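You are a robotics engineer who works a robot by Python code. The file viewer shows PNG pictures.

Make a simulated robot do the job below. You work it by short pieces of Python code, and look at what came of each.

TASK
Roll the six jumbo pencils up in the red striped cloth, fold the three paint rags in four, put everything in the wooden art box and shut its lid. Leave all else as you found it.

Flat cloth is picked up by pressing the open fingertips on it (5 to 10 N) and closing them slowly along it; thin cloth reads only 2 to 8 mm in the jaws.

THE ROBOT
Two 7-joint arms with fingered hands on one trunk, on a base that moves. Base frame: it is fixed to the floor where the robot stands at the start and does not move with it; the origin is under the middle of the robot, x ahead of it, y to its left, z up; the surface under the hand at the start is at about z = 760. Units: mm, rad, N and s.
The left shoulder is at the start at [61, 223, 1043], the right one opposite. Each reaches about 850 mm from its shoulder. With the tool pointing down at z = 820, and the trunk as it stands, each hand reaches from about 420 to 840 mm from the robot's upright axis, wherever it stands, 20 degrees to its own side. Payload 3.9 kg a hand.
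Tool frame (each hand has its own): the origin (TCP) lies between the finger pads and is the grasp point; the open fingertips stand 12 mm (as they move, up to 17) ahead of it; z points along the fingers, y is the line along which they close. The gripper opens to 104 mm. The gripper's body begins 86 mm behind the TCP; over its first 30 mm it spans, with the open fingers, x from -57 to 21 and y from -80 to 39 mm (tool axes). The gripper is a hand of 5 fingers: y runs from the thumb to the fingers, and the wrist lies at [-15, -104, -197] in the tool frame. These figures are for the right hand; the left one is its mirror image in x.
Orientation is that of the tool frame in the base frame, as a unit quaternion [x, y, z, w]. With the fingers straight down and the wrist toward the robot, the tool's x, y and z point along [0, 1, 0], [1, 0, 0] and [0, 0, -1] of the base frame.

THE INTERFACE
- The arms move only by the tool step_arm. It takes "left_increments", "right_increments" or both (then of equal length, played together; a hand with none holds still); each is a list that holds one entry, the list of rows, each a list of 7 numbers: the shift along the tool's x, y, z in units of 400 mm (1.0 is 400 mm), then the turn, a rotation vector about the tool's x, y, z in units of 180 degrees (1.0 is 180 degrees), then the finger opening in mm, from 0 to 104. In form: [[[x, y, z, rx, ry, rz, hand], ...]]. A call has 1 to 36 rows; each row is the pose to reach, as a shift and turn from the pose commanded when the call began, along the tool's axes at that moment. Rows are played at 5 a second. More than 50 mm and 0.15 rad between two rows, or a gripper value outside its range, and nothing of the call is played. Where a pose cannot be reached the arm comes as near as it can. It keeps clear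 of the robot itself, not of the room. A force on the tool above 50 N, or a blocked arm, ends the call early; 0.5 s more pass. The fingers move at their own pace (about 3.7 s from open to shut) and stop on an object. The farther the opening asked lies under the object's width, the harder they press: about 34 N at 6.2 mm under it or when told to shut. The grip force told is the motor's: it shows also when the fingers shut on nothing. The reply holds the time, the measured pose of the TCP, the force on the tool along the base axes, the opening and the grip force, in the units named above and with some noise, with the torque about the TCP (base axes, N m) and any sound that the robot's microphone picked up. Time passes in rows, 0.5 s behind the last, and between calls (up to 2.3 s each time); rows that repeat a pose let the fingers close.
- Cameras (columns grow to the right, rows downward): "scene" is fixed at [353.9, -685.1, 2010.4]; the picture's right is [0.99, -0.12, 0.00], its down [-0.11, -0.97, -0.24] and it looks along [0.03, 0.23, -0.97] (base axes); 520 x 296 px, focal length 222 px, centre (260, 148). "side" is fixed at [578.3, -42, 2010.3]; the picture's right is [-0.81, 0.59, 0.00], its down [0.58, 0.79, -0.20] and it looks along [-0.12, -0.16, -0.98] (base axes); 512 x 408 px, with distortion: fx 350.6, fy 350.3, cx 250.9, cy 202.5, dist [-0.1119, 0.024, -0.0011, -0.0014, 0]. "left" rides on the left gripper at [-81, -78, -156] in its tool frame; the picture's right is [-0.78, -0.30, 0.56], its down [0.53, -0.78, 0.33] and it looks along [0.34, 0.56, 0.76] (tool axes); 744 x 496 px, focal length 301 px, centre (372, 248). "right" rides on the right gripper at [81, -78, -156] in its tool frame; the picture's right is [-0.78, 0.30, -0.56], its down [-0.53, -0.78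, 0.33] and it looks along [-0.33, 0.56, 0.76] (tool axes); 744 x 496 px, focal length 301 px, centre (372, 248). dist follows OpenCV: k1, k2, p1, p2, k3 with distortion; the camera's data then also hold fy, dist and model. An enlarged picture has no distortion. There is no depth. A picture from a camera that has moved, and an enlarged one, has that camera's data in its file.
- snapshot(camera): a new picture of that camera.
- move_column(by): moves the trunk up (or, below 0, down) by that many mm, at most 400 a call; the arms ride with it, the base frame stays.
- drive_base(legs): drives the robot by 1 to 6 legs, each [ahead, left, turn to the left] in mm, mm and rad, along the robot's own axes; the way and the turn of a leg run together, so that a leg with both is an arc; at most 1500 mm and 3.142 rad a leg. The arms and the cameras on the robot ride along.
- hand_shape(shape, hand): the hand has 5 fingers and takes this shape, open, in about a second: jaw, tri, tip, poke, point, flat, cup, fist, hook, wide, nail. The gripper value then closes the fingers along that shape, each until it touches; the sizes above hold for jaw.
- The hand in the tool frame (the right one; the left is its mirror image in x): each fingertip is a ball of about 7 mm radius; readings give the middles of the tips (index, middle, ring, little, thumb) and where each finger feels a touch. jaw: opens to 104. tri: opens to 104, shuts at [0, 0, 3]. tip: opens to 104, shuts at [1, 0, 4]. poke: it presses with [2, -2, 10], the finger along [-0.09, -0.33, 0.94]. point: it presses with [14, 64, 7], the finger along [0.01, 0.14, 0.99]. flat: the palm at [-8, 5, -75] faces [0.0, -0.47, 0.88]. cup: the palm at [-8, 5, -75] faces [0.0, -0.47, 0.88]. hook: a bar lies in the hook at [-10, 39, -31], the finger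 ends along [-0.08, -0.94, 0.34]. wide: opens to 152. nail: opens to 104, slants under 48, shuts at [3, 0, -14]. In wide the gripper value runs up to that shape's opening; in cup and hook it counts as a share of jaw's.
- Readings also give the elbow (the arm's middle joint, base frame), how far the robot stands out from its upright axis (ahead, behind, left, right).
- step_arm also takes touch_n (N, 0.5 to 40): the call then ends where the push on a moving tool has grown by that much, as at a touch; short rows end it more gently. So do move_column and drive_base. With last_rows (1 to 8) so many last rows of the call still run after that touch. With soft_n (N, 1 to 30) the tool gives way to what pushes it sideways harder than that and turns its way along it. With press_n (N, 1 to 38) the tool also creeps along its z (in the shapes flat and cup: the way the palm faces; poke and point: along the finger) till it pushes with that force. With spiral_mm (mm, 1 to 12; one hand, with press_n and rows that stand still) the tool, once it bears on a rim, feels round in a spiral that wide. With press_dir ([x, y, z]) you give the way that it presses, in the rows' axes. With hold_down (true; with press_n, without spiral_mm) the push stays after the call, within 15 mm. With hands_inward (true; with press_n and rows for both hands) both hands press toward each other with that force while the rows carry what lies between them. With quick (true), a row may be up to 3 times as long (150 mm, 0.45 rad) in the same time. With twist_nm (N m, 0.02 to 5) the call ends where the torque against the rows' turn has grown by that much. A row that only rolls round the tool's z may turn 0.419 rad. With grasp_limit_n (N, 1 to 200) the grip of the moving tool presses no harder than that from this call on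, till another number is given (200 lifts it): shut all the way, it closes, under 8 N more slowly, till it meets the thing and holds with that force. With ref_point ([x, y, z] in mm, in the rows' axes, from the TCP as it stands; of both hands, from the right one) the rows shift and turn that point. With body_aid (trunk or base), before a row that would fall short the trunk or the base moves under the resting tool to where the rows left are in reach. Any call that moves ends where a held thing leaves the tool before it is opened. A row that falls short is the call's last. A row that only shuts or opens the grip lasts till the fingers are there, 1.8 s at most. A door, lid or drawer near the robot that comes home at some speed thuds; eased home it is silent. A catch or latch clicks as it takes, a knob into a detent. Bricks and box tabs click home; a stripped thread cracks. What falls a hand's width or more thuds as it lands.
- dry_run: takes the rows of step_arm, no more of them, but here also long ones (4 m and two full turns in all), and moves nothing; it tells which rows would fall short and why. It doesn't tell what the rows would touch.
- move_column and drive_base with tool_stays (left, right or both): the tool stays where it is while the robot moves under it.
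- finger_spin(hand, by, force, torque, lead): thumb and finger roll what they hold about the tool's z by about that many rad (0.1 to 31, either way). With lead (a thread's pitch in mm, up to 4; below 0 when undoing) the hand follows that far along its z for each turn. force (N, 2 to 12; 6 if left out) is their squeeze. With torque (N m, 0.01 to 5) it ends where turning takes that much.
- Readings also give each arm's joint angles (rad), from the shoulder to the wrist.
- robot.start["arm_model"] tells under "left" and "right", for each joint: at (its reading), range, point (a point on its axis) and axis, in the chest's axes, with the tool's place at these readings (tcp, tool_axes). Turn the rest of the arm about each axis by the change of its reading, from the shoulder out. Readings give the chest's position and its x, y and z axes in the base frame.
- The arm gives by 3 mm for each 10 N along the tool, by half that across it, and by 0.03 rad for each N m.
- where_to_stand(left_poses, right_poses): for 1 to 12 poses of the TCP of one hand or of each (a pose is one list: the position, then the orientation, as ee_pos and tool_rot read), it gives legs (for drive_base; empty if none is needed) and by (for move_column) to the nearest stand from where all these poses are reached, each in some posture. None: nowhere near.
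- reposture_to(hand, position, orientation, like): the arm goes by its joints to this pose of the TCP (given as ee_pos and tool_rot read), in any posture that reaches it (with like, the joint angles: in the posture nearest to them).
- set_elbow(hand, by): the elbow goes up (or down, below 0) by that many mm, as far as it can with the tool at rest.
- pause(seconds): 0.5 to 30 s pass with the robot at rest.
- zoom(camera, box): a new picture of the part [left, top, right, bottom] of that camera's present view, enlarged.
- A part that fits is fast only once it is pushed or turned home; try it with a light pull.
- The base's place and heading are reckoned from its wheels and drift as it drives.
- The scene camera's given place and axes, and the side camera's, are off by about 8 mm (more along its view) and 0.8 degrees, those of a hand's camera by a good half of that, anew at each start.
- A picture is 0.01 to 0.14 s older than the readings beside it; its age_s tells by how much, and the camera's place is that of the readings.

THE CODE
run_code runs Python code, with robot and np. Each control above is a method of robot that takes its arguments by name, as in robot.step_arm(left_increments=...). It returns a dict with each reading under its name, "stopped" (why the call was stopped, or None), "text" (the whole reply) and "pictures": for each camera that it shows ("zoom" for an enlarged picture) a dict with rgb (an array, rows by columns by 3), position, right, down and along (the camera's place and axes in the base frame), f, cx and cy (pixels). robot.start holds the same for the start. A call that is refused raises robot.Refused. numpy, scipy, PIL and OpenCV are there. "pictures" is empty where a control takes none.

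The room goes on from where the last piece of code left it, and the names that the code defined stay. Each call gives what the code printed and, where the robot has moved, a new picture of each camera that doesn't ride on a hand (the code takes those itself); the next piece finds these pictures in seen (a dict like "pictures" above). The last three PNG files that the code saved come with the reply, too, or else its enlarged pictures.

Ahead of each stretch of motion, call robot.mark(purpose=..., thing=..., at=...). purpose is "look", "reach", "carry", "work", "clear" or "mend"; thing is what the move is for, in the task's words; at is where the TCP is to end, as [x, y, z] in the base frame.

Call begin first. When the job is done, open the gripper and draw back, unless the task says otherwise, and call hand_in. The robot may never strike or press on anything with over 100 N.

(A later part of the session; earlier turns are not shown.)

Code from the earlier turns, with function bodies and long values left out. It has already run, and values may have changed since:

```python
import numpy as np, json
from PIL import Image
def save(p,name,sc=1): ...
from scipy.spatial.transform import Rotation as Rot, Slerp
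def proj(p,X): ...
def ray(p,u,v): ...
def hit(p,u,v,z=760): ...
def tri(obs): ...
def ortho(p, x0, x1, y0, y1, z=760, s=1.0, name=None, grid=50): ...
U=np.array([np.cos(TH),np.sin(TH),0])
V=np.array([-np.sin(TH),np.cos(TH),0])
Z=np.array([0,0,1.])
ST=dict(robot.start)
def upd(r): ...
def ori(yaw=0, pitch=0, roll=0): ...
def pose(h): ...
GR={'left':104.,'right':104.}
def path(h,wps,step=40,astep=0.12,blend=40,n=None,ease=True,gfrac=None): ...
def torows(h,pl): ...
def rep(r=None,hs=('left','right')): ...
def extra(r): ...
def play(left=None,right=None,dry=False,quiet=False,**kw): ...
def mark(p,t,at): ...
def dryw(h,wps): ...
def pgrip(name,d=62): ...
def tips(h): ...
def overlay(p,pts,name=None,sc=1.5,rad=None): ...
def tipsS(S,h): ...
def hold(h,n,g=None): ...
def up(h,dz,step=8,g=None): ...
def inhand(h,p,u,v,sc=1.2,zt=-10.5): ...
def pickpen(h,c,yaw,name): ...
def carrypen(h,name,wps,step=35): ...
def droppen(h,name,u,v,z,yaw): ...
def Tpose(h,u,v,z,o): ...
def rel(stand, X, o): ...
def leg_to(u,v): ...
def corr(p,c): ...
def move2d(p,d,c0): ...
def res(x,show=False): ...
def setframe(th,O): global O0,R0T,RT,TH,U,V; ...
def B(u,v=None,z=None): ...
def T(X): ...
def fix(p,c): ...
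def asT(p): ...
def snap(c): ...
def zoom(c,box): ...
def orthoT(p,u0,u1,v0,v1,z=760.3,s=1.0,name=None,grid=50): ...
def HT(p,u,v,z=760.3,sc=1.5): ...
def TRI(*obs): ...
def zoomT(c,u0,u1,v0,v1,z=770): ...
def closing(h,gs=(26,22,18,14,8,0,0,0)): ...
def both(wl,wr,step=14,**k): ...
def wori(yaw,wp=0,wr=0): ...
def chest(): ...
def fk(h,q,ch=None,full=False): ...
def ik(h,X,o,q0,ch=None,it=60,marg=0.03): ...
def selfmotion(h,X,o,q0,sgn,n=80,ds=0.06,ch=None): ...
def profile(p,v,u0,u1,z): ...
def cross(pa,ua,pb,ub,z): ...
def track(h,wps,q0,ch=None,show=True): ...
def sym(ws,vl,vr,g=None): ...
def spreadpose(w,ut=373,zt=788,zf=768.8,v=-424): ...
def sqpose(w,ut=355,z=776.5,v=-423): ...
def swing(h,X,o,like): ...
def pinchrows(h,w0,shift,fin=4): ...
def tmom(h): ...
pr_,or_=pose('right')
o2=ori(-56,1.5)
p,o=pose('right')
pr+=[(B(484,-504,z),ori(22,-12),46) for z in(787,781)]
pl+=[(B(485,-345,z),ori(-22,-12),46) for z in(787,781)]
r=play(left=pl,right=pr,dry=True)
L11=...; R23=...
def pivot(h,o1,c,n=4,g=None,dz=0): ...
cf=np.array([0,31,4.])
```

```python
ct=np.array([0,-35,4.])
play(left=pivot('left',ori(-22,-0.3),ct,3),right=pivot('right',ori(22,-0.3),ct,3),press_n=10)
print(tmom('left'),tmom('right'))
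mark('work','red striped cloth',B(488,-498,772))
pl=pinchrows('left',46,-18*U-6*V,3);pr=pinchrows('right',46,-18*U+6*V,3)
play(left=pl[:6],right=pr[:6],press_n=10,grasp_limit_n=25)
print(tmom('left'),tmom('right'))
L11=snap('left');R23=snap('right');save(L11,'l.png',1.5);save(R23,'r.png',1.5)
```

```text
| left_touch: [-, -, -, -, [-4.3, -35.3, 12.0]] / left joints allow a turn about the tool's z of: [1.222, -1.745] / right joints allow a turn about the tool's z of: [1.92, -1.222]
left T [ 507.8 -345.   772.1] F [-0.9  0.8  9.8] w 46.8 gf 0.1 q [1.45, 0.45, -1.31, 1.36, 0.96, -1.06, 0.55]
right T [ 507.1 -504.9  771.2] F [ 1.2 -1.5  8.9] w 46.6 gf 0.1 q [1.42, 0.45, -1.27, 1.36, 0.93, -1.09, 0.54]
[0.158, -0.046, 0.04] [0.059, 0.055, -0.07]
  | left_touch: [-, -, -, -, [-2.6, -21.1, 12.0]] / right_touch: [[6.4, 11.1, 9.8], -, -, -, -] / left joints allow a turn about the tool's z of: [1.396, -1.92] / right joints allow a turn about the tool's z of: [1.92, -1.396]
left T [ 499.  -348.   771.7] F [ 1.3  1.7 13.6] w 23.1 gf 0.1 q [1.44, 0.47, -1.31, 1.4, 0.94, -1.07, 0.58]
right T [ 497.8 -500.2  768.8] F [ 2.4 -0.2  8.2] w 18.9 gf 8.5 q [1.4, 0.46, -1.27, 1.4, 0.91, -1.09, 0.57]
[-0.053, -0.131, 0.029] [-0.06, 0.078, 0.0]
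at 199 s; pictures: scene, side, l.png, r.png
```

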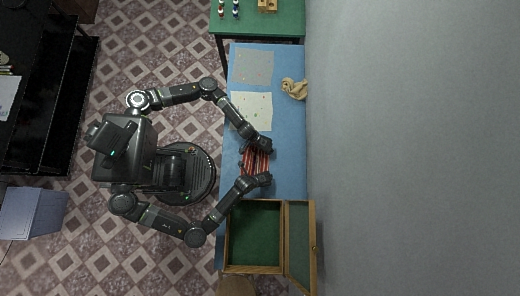

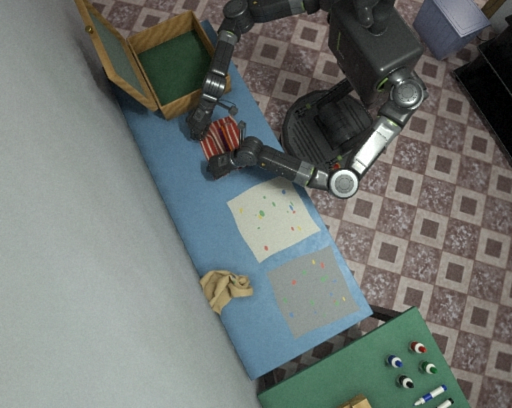

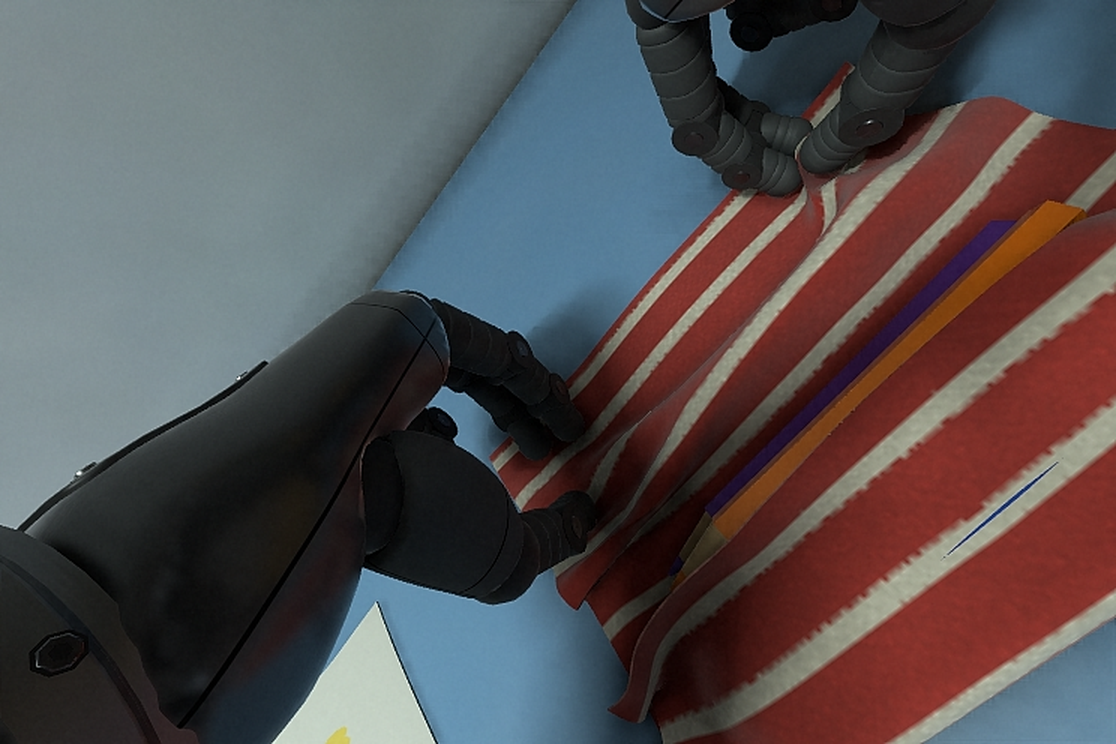

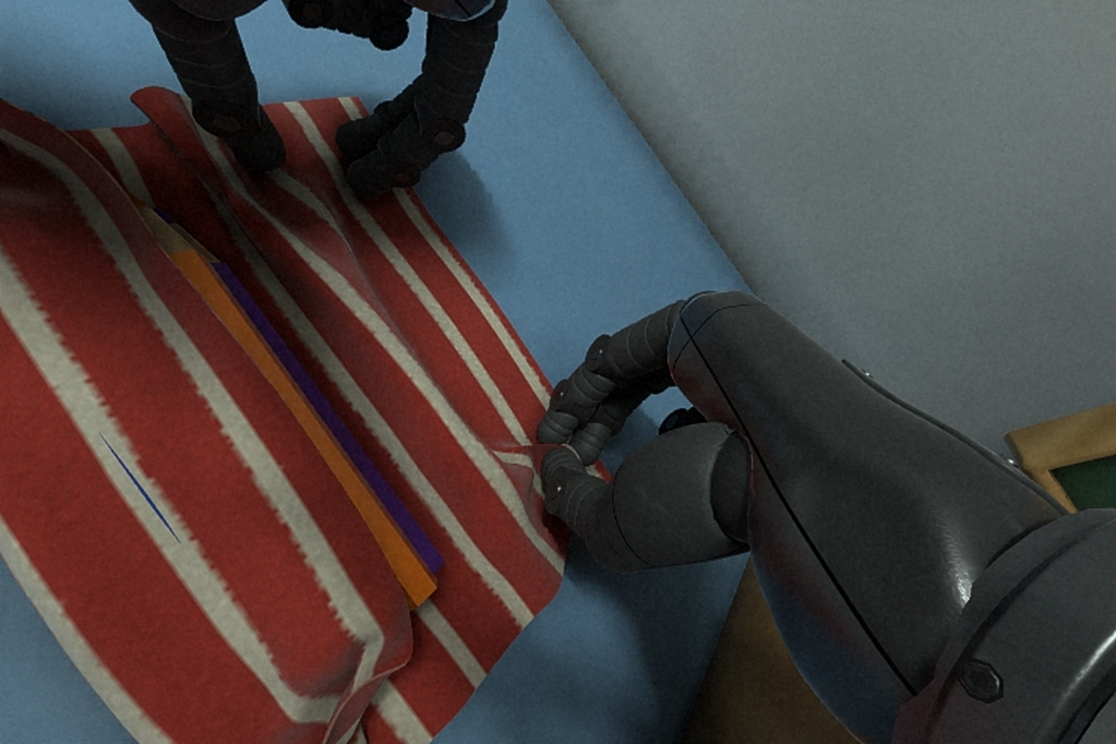

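```python
mark('mend','red striped cloth',B(476,-506,772))
a,b=pose('left'),pose('right')
ol,orr=ori(-21,-1),ori(21,-1)
pl=[(a[0]+Z*6,a[1],27),(a[0]+Z*18,a[1],32)]+[(B(u,-345,z),ol,g) for u,z,g in[(496,800,38),(490,802,44),(484,802,50),(479,802,56),(477,800,60),(477,798,60)]]
pr=[(b[0]+Z*6,b[1],26),(b[0]+Z*18,b[1],32)]+[(B(u,-505,z),orr,g) for u,z,g in[(496,800,38),(490,802,44),(484,802,50),(479,802,56),(477,800,60),(477,798,60)]]
play(left=pl,right=pr)
L11=snap('left');R23=snap('right');save(L11,'l.png',1.5);save(R23,'r.png',1.5)
a=orthoT(L11,360,560,-560,-290,s=3,grid=20);b=orthoT(R23,360,560,-560,-290,s=3,grid=20);c=orthoT(zoomT('scene',300,560,-560,-290),360,560,-560,-290,s=3,grid=20)
im=Image.new('RGB',(1620,1200));im.paste(a,(0,0));im.paste(b,(810,0));im.paste(c,(0,600));im.save('o.png')
print(T(tips('left'))[[0,1,4]],T(tips('right'))[[0,1,4]])
```

```text
| left joints allow a turn about the tool's z of: [1.571, -2.094] / right joints allow a turn about the tool's z of: [2.094, -1.571]
left T [ 475.3 -344.5  790.3] F [0.2 0.2 0.1] w 60.3 gf 0.0 q [1.46, 0.51, -1.3, 1.52, 0.94, -1.18, 0.65]
right T [ 475.4 -506.6  793.1] F [-0.1 -0.2  0. ] w 58.6 gf 0.0 q [1.43, 0.5, -1.25, 1.52, 0.93, -1.2, 0.63]
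[[ 505.7 -364.9  785.7]
 [ 513.3 -351.1  785.3]
 [ 438.9 -331.1  788.3]] [[ 506.4 -485.3  788.2]
 [ 512.9 -501.9  787.9]
 [ 440.2 -521.4  791.3]]
at 201 s; pictures: scene, side, l.png, r.png, o.png
```

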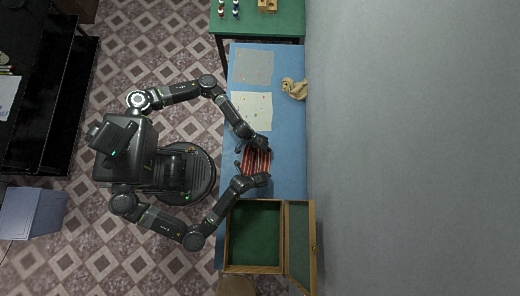

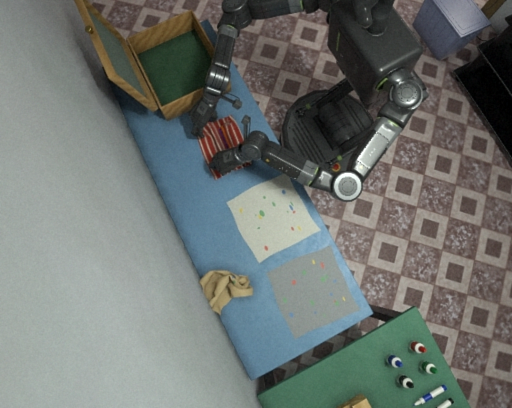

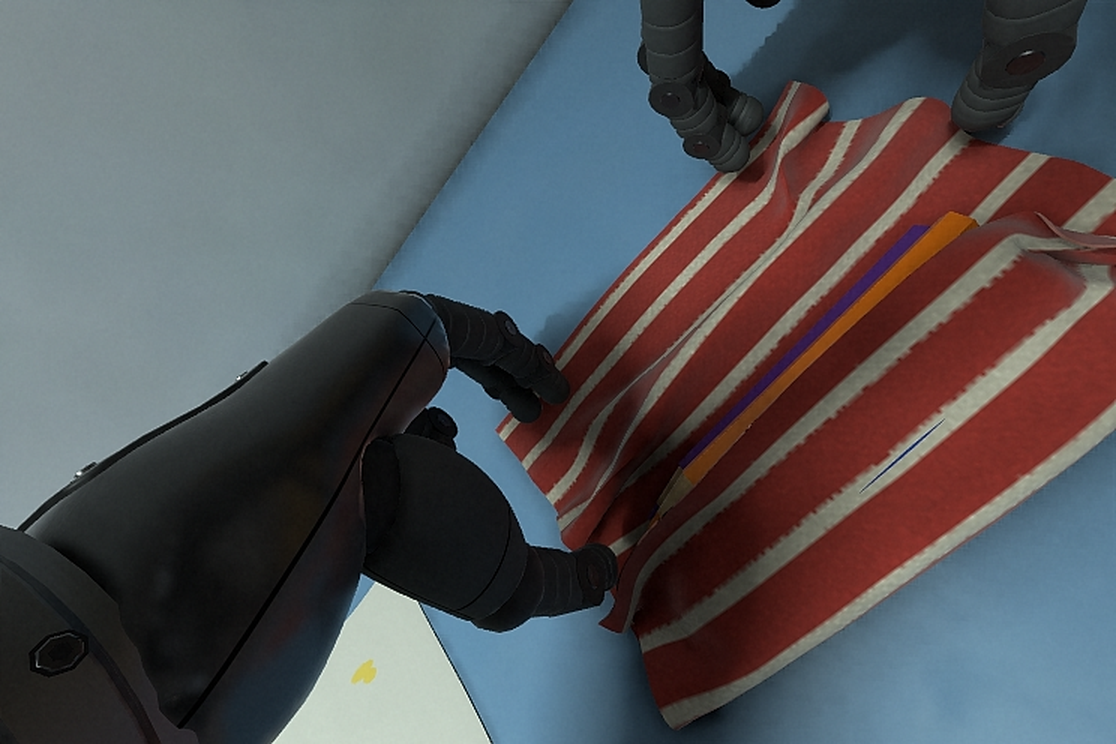

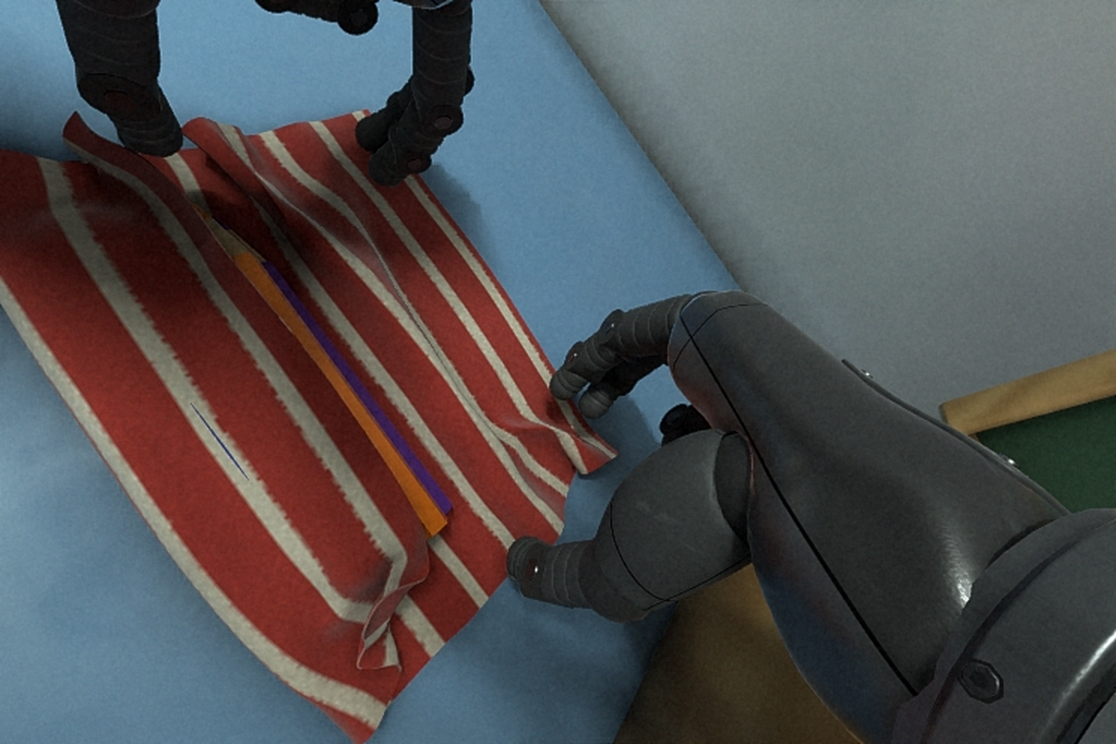

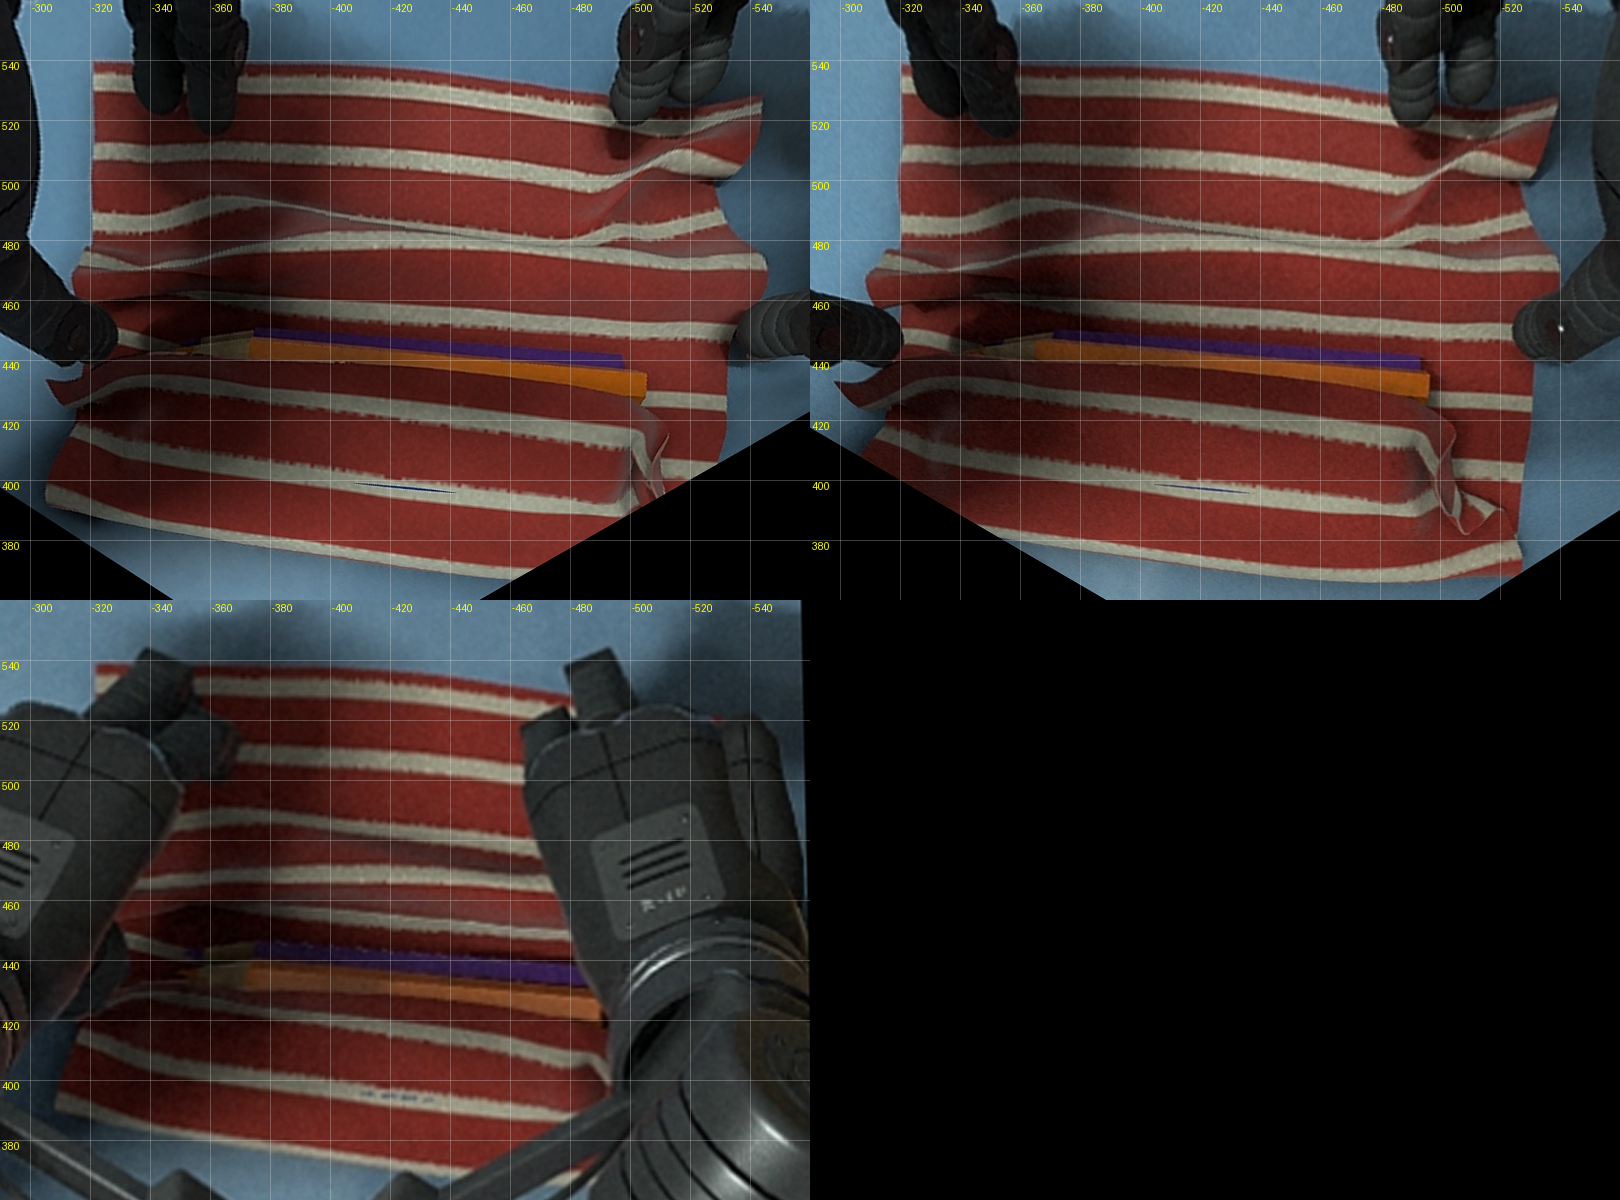

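```python
ol,orr=ori(-21,-0.7),ori(21,-0.7)
play(**both([(B(489,-347,790),ol,62),(B(490,-347,775),ol,62)],[(B(476,-505,790),orr,62),(B(476,-505,775),orr,62)],step=8,blend=6),quiet=True)
play(left=hold('left',3),right=hold('right',3),press_n=7)
print(tmom('left'),tmom('right'))
mark('work','red striped cloth',B(486,-496,772))
pl=pinchrows('left',62,9*U-8*V,3);pr=pinchrows('right',62,9*U+8*V,3)
play(left=pl[:10],right=pr[:10],press_n=7,grasp_limit_n=30)
print(tmom('left'),tmom('right'))
L11=snap('left');R23=snap('right');save(L11,'l.png',1.5);save(R23,'r.png',1.5)
```

```text
| left joints allow a turn about the tool's z of: [1.396, -1.92] / right joints allow a turn about the tool's z of: [2.094, -1.571]
left T [ 490.3 -348.   771.8] F [-0.5  1.2  6.4] w 62.8 gf 0.1 q [1.42, 0.48, -1.3, 1.44, 0.92, -1.11, 0.62]
right T [ 476.5 -503.7  771.1] F [-1.  -0.7  7.4] w 61.3 gf 0.1 q [1.38, 0.5, -1.26, 1.52, 0.86, -1.15, 0.65]
[-0.038, -0.047, 0.01] [-0.187, 0.01, 0.001]
  | left joints allow a turn about the tool's z of: [1.396, -1.92] / right joints allow a turn about the tool's z of: [2.094, -1.571]
left T [ 496.5 -353.6  770.3] F [ 0.9 -0.2  4.6] w 16.4 gf 5.4 q [1.43, 0.45, -1.29, 1.41, 0.92, -1.1, 0.61]
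right T [ 482.  -498.6  769.9] F [ 0.6 -0.7  5. ] w 13.7 gf 5.6 q [1.39, 0.48, -1.25, 1.48, 0.87, -1.15, 0.63]
[-0.062, -0.069, 0.001] [-0.05, 0.04, -0.0]
at 210 s; pictures: scene, side, l.png, r.png
```

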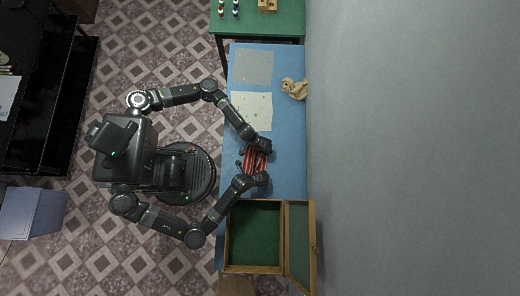

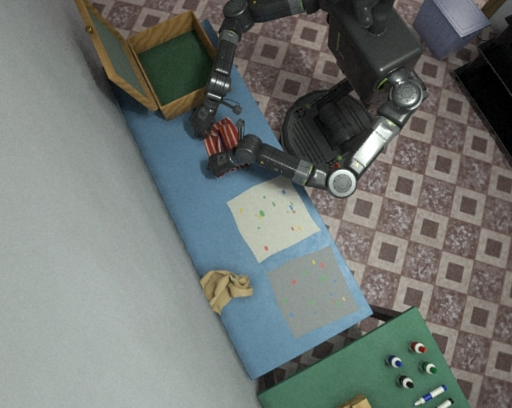

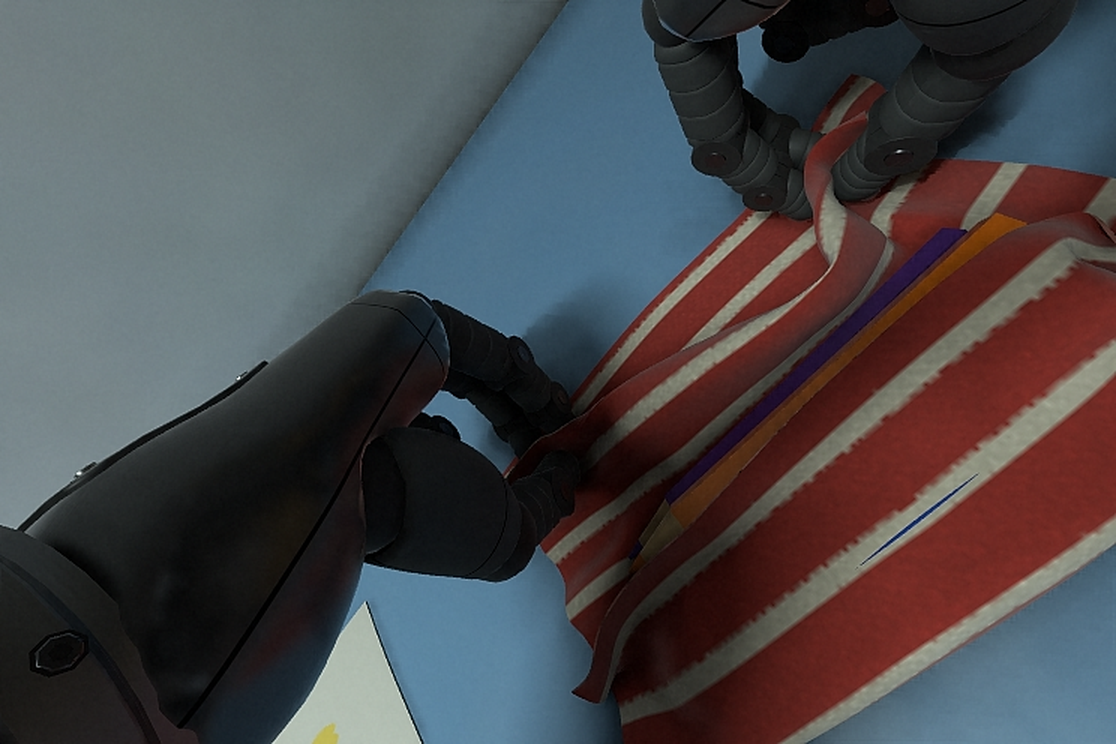

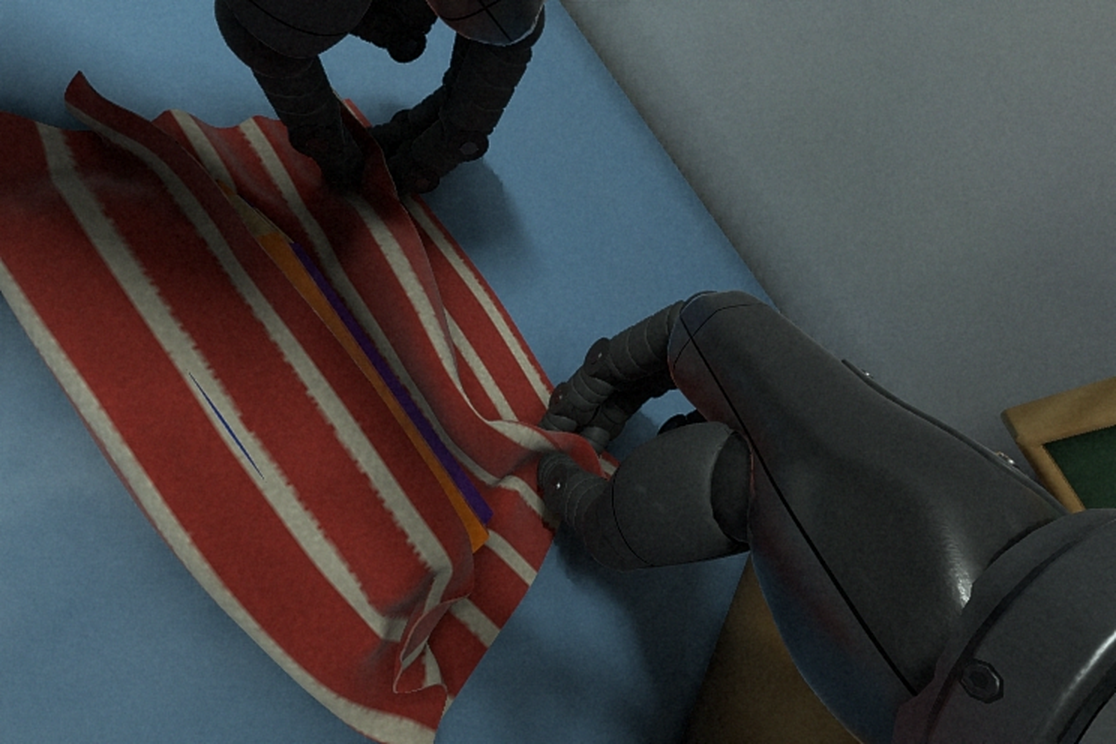

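```python
a,b=pose('left'),pose('right')
play(left=[(a[0],a[1],g) for g in(8,0,0,0)],right=[(b[0],b[1],g) for g in(8,0,0,0)],grasp_limit_n=30)
print(ST['left_fingertips'],ST['right_fingertips'])
mark('work','red striped cloth',B(432,-502,808))
m=both([(B(492,-353,788),None),(B(468,-351,808),wori(-21,8)),(B(442,-349,810),wori(-21,18))],[(B(479,-499,788),None),(B(457,-501,808),wori(21,8)),(B(432,-502,810),wori(21,18))],step=8,astep=0.08)
r=play(**m,dry=True)
if 'every row' in r['text']:
    play(**m)
    L11=snap('left');R23=snap('right');save(L11,'l.png',1.5);save(R23,'r.png',1.5);save(zoomT('scene',300,560,-560,-290),'a.png',2.5)
```

```text
| left_touch: [[-7.8, 11.8, 7.8], -, -, -, -] / right_touch: [[5.7, 11.9, 13.2], -, -, -, -] / left joints allow a turn about the tool's z of: [1.396, -1.92] / right joints allow a turn about the tool's z of: [2.094, -1.571]
left T [ 496.1 -353.7  771.6] F [-0.8 -1.2  5.8] w 4.2 gf 29.7 q [1.43, 0.45, -1.29, 1.41, 0.92, -1.1, 0.61]
right T [ 482.4 -498.5  771.8] F [ 0.2 -0.1  8. ] w 0.0 gf 29.8 q [1.39, 0.48, -1.25, 1.48, 0.88, -1.14, 0.63]
[[-5.9, 9.7, 2.4], [6.9, 5.8, 0.9], [25.4, -4.2, -65.2], [37.5, -4.1, -70.3], [-1.8, -1.7, 0.4]] [[9.2, 9.5, 4.5], [-7.0, 4.1, 1.9], [-24.5, -3.6, -64.9], [-37.2, -4.6, -70.9], [5.0, -2.8, -0.3]]
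DRY every row is in reach
left fingertips at the last pose, as now bent (base frame): [[394.0, -419.0, 805.0], [394.0, -406.0, 807.0], [375.0, -385.0, 869.0], [378.0, -374.0, 875.0], [384.0, -410.0, 805.0]]
right fingertips at the last pose, as now bent (base frame): [[363.0, -551.0, 802.0], [360.0, -569.0, 805.0], [336.0, -584.0, 869.0], [336.0, -595.0, 876.0], [351.0, -557.0, 803.0]]
  | left joints allow a turn about the tool's z of: [3.491, -1.222] / right joints allow a turn about the tool's z of: [2.094, -3.665]
left T [ 441.8 -348.3  806.3] F [-1.2  0.4 -0.7] w 0.0 gf 29.8 q [1.35, 0.63, -1.32, 1.9, 0.47, -1.16, 0.94]
right T [ 431.3 -502.4  805.7] F [ 0.9 -0.6  0.6] w 0.0 gf 30.1 q [1.29, 0.64, -1.26, 1.95, 0.45, -1.18, 0.9]
at 217 s; pictures: scene, side, l.png, r.png, a.png
```

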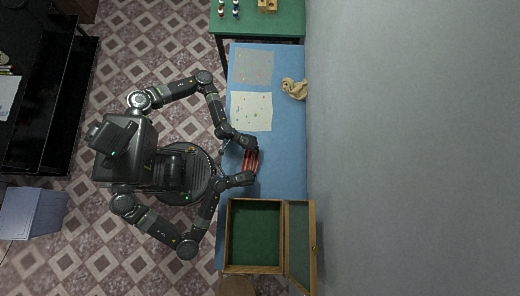

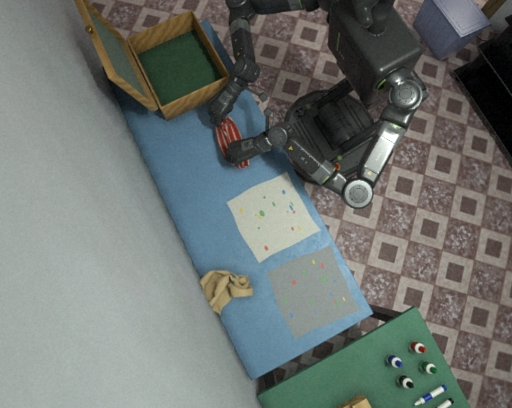

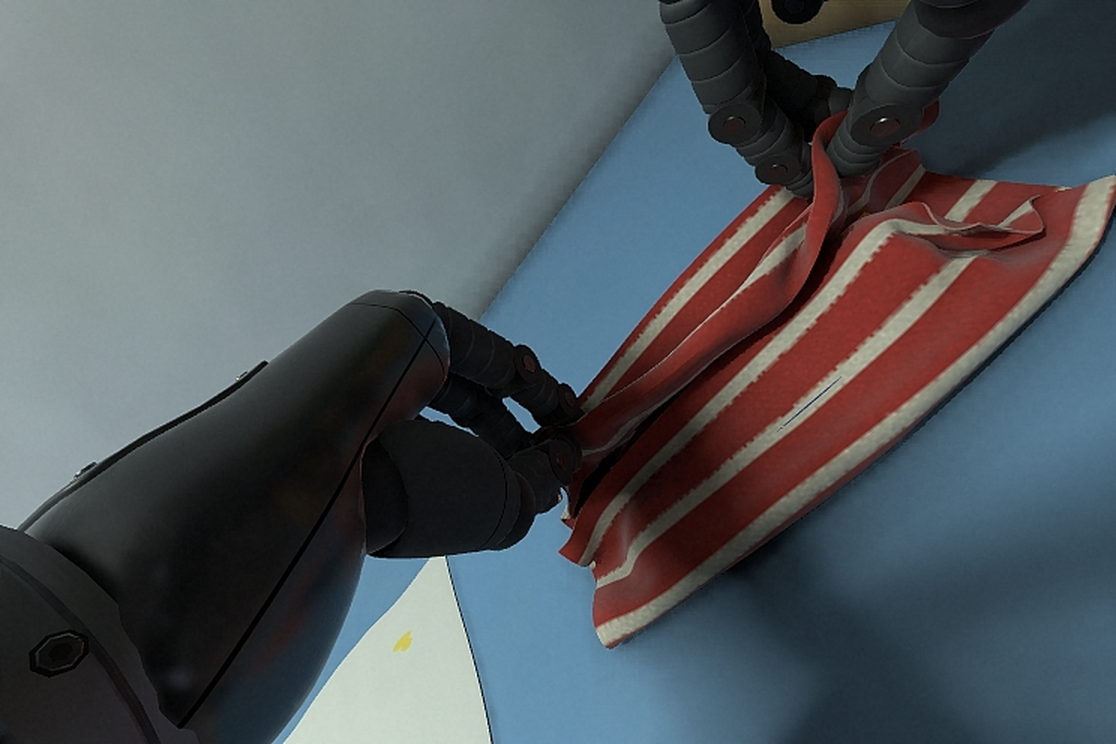

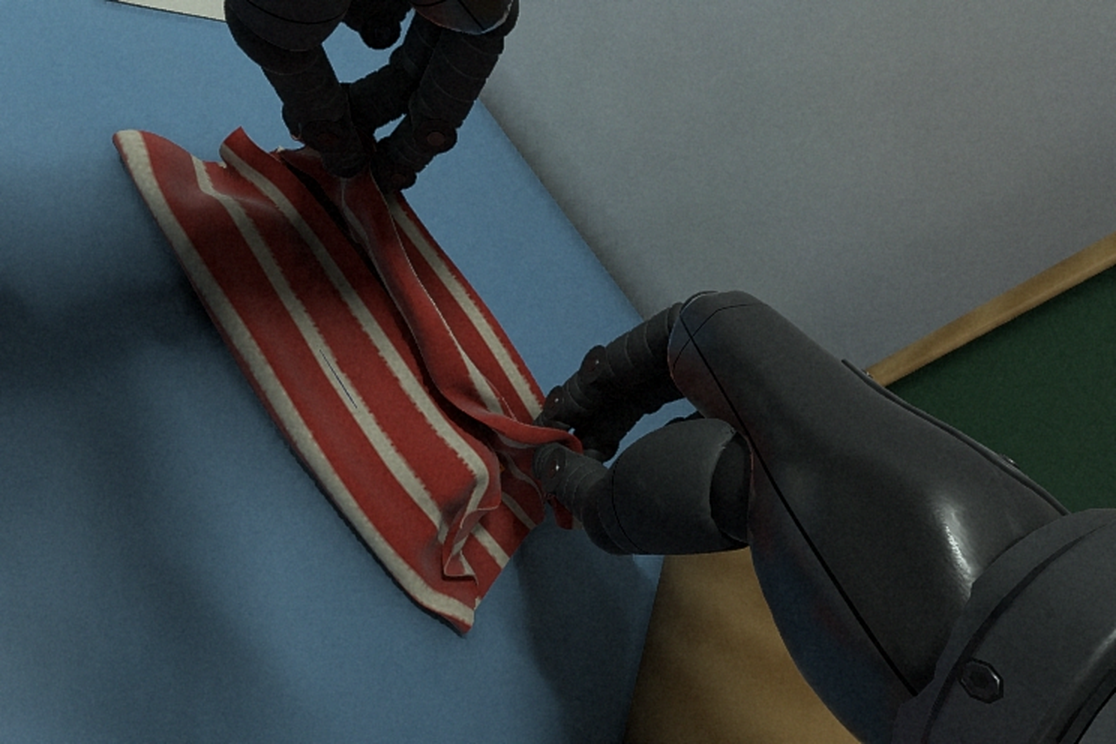

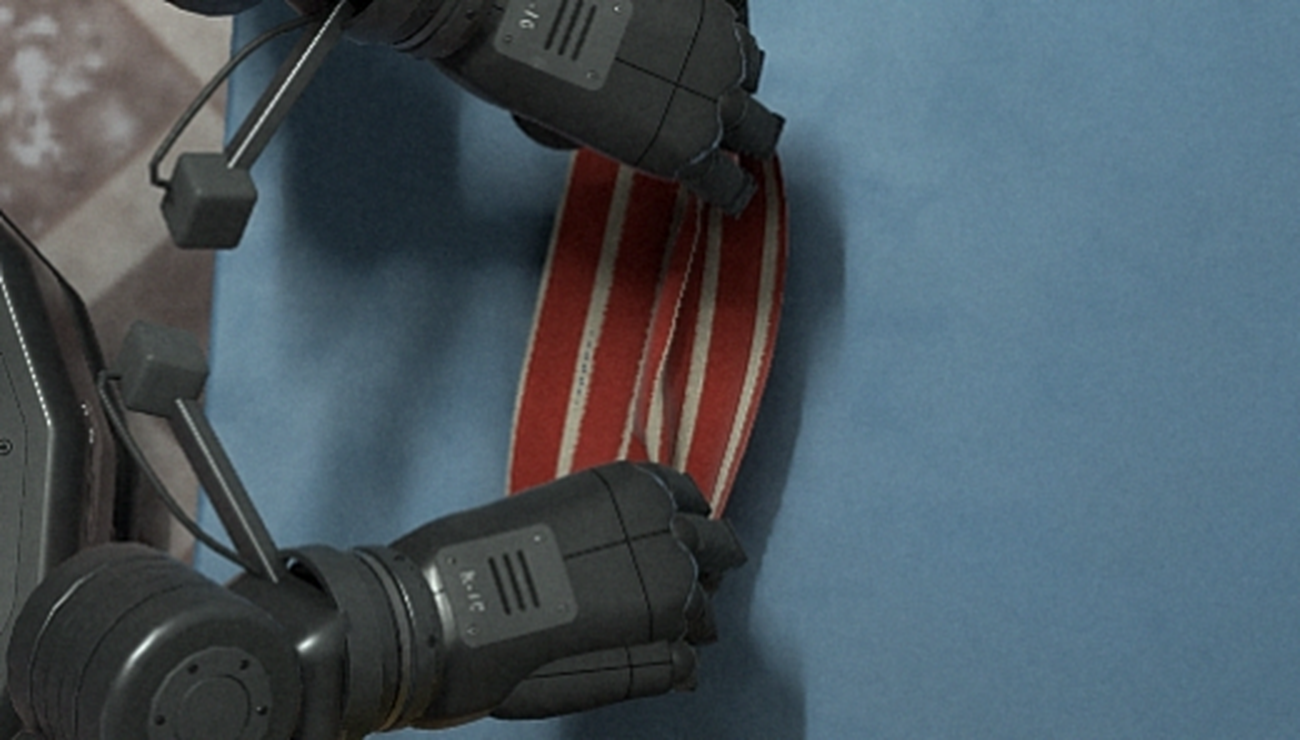

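```python
mark('work','red striped cloth',B(384,-498,803))
m=both([(B(422,-345,808),wori(-25,28)),(B(402,-342,804),wori(-27,38))],[(B(407,-500,808),wori(22,28)),(B(384,-497,804),wori(22,38))],step=7,astep=0.08)
r=play(**m,dry=True)
if 'every row' in r['text']:
    play(**m)
    L11=snap('left');R23=snap('right');save(L11,'l.png',1.5);save(R23,'r.png',1.5);save(zoomT('scene',300,560,-560,-290),'a.png',2.5)
```

```text
DRY every row is in reach
left fingertips at the last pose, as now bent (base frame): [[355.0, -415.0, 803.0], [347.0, -387.0, 805.0], [317.0, -370.0, 859.0], [320.0, -359.0, 866.0], [348.0, -405.0, 806.0]]
right fingertips at the last pose, as now bent (base frame): [[318.0, -537.0, 804.0], [308.0, -558.0, 805.0], [269.0, -569.0, 858.0], [266.0, -580.0, 865.0], [306.0, -545.0, 802.0]]
  | left joints allow a turn about the tool's z of: [1.222, -2.094] / right joints allow a turn about the tool's z of: [1.745, -1.396]
left T [ 402.  -341.6  803.4] F [-1.8  0.5 -1.5] w 0.0 gf 30.5 q [1.13, 0.76, -1.36, 2.14, -0.12, -1.07, 1.05]
right T [ 384.4 -496.3  803.8] F [ 1.8 -0.8  1.3] w 0.0 gf 30.2 q [1.08, 0.7, -1.34, 2.19, -0.18, -1.22, 1.1]
at 221 s; pictures: scene, side, l.png, r.png, a.png
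```

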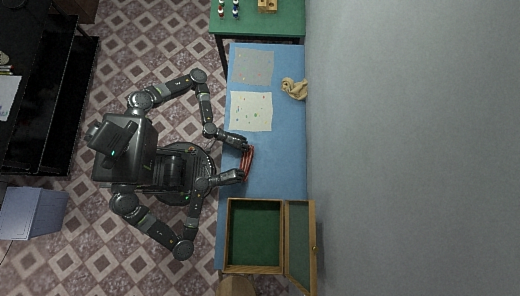

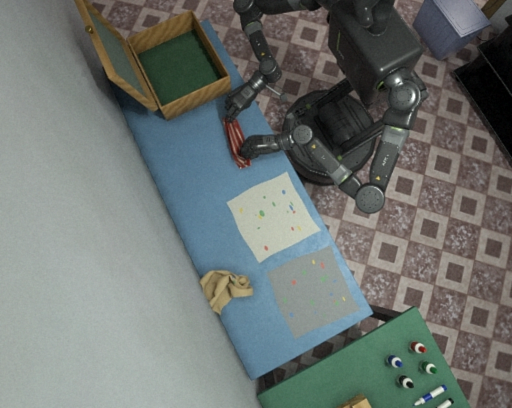

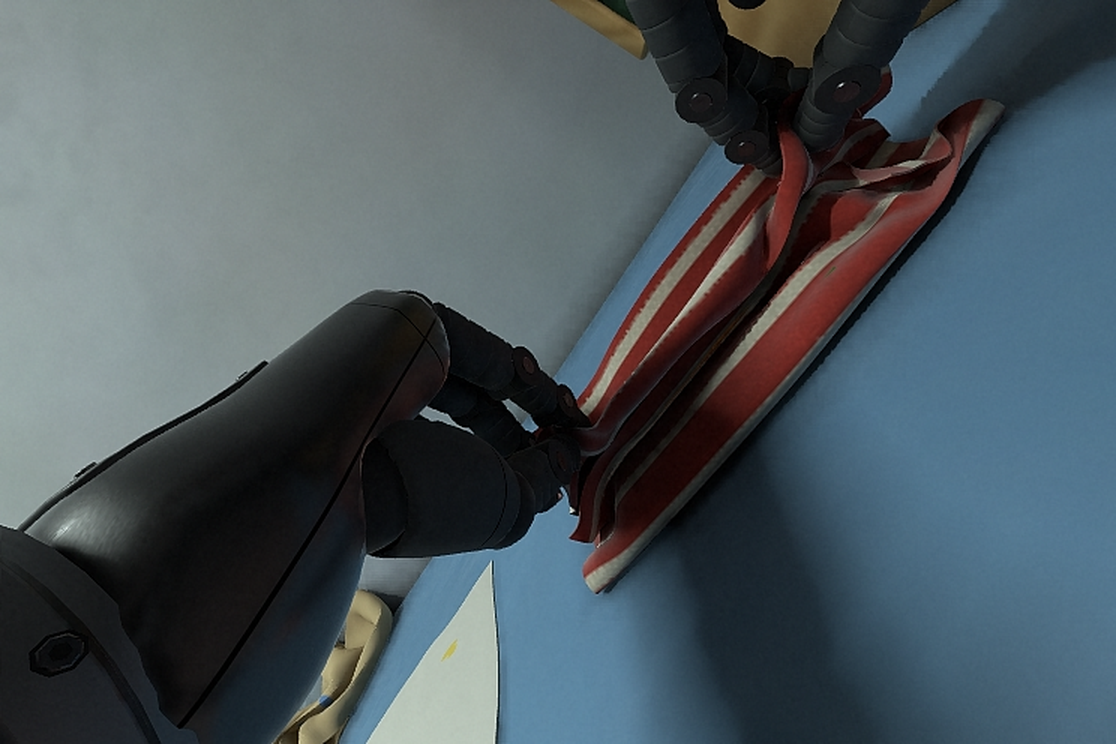

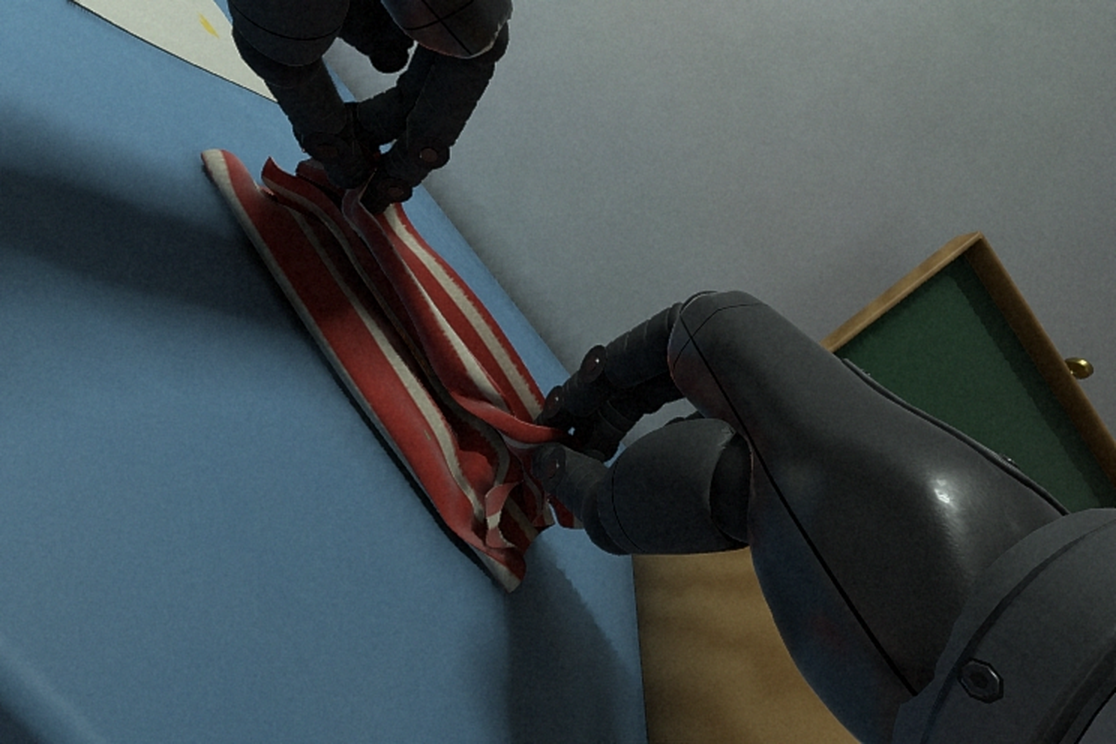

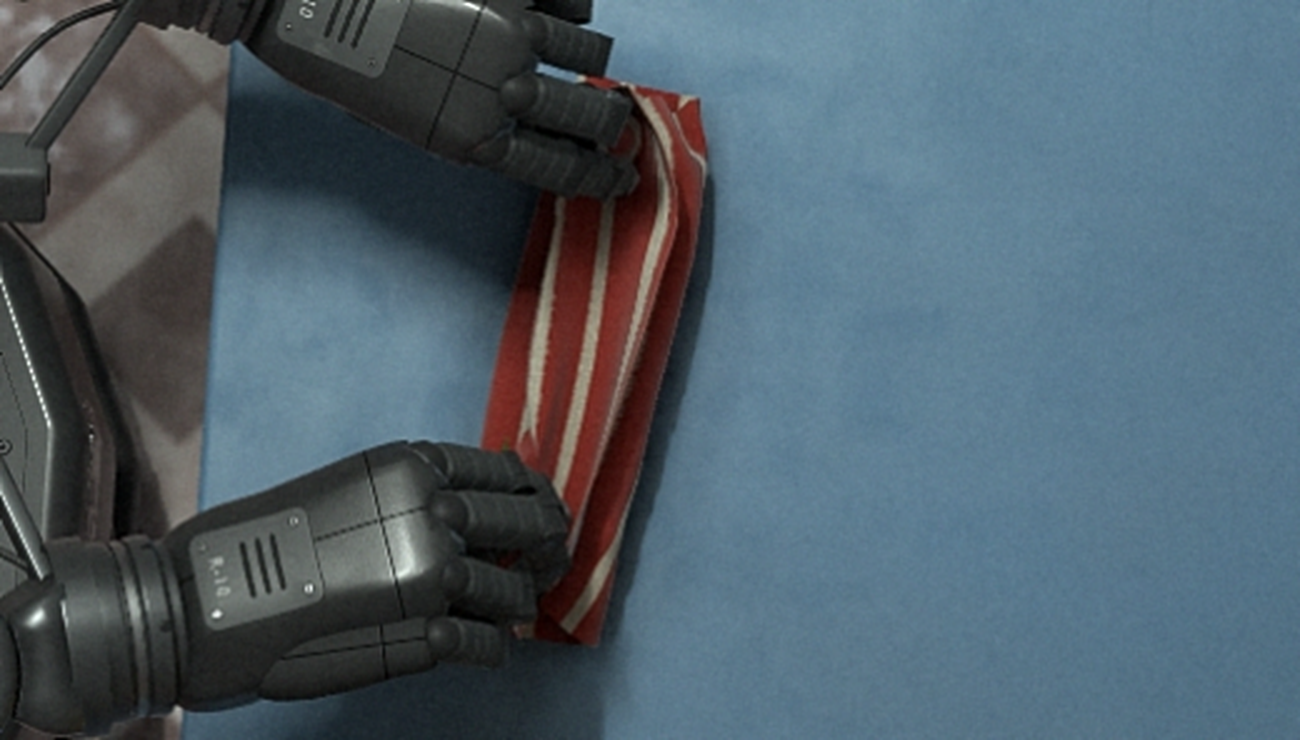

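```python
ol,orr=wori(-27,34),wori(22,34)
m=both([(B(388,-339,799),ol)],[(B(369,-494,799),orr)],step=6)
seq=[(-2,0,12),(-5,-1,22),(-10,-2,28),(-18,-4,30),(-27,-7,30),(-36,-10,30)]
m['left']+=[(B(388+du,-339-du*0.2,799+dz),wori(-27,34+du*0.35),g) for du,dz,g in seq];m['right']+=[(B(369+du,-494-du*0.2,799+dz),wori(22,34+du*0.35),g) for du,dz,g in seq]
mark('work','red striped cloth',B(333,-487,789))
r=play(**m,dry=True)
if 'every row' in r['text']:
    play(**m)
    L11=snap('left');R23=snap('right');save(L11,'l.png',1.5);save(R23,'r.png',1.5);save(zoomT('scene',300,560,-560,-290),'a.png',2.5)
```

```text
DRY every row is in reach
left fingertips at the last pose, as now bent (base frame): [[307.0, -399.0, 786.0], [299.0, -370.0, 791.0], [287.0, -356.0, 852.0], [291.0, -345.0, 859.0], [301.0, -388.0, 791.0]]
right fingertips at the last pose, as now bent (base frame): [[268.0, -520.0, 786.0], [259.0, -541.0, 790.0], [236.0, -554.0, 851.0], [236.0, -566.0, 858.0], [257.0, -528.0, 788.0]]
  | left joints allow a turn about the tool's z of: [4.189, -1.571] / right joints allow a turn about the tool's z of: [1.396, -4.363]
left T [ 351.9 -332.5  789. ] F [-0.9  0.8 -0.4] w 29.0 gf 0.0 q [1.22, 0.81, -1.35, 2.24, 0.28, -1.19, 1.0]
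right T [ 333.7 -487.3  789. ] F [ 1.4 -1.1  0.6] w 30.2 gf 0.1 q [1.13, 0.67, -1.31, 2.28, 0.18, -1.39, 1.06]
at 224 s; pictures: scene, side, l.png, r.png, a.png
```

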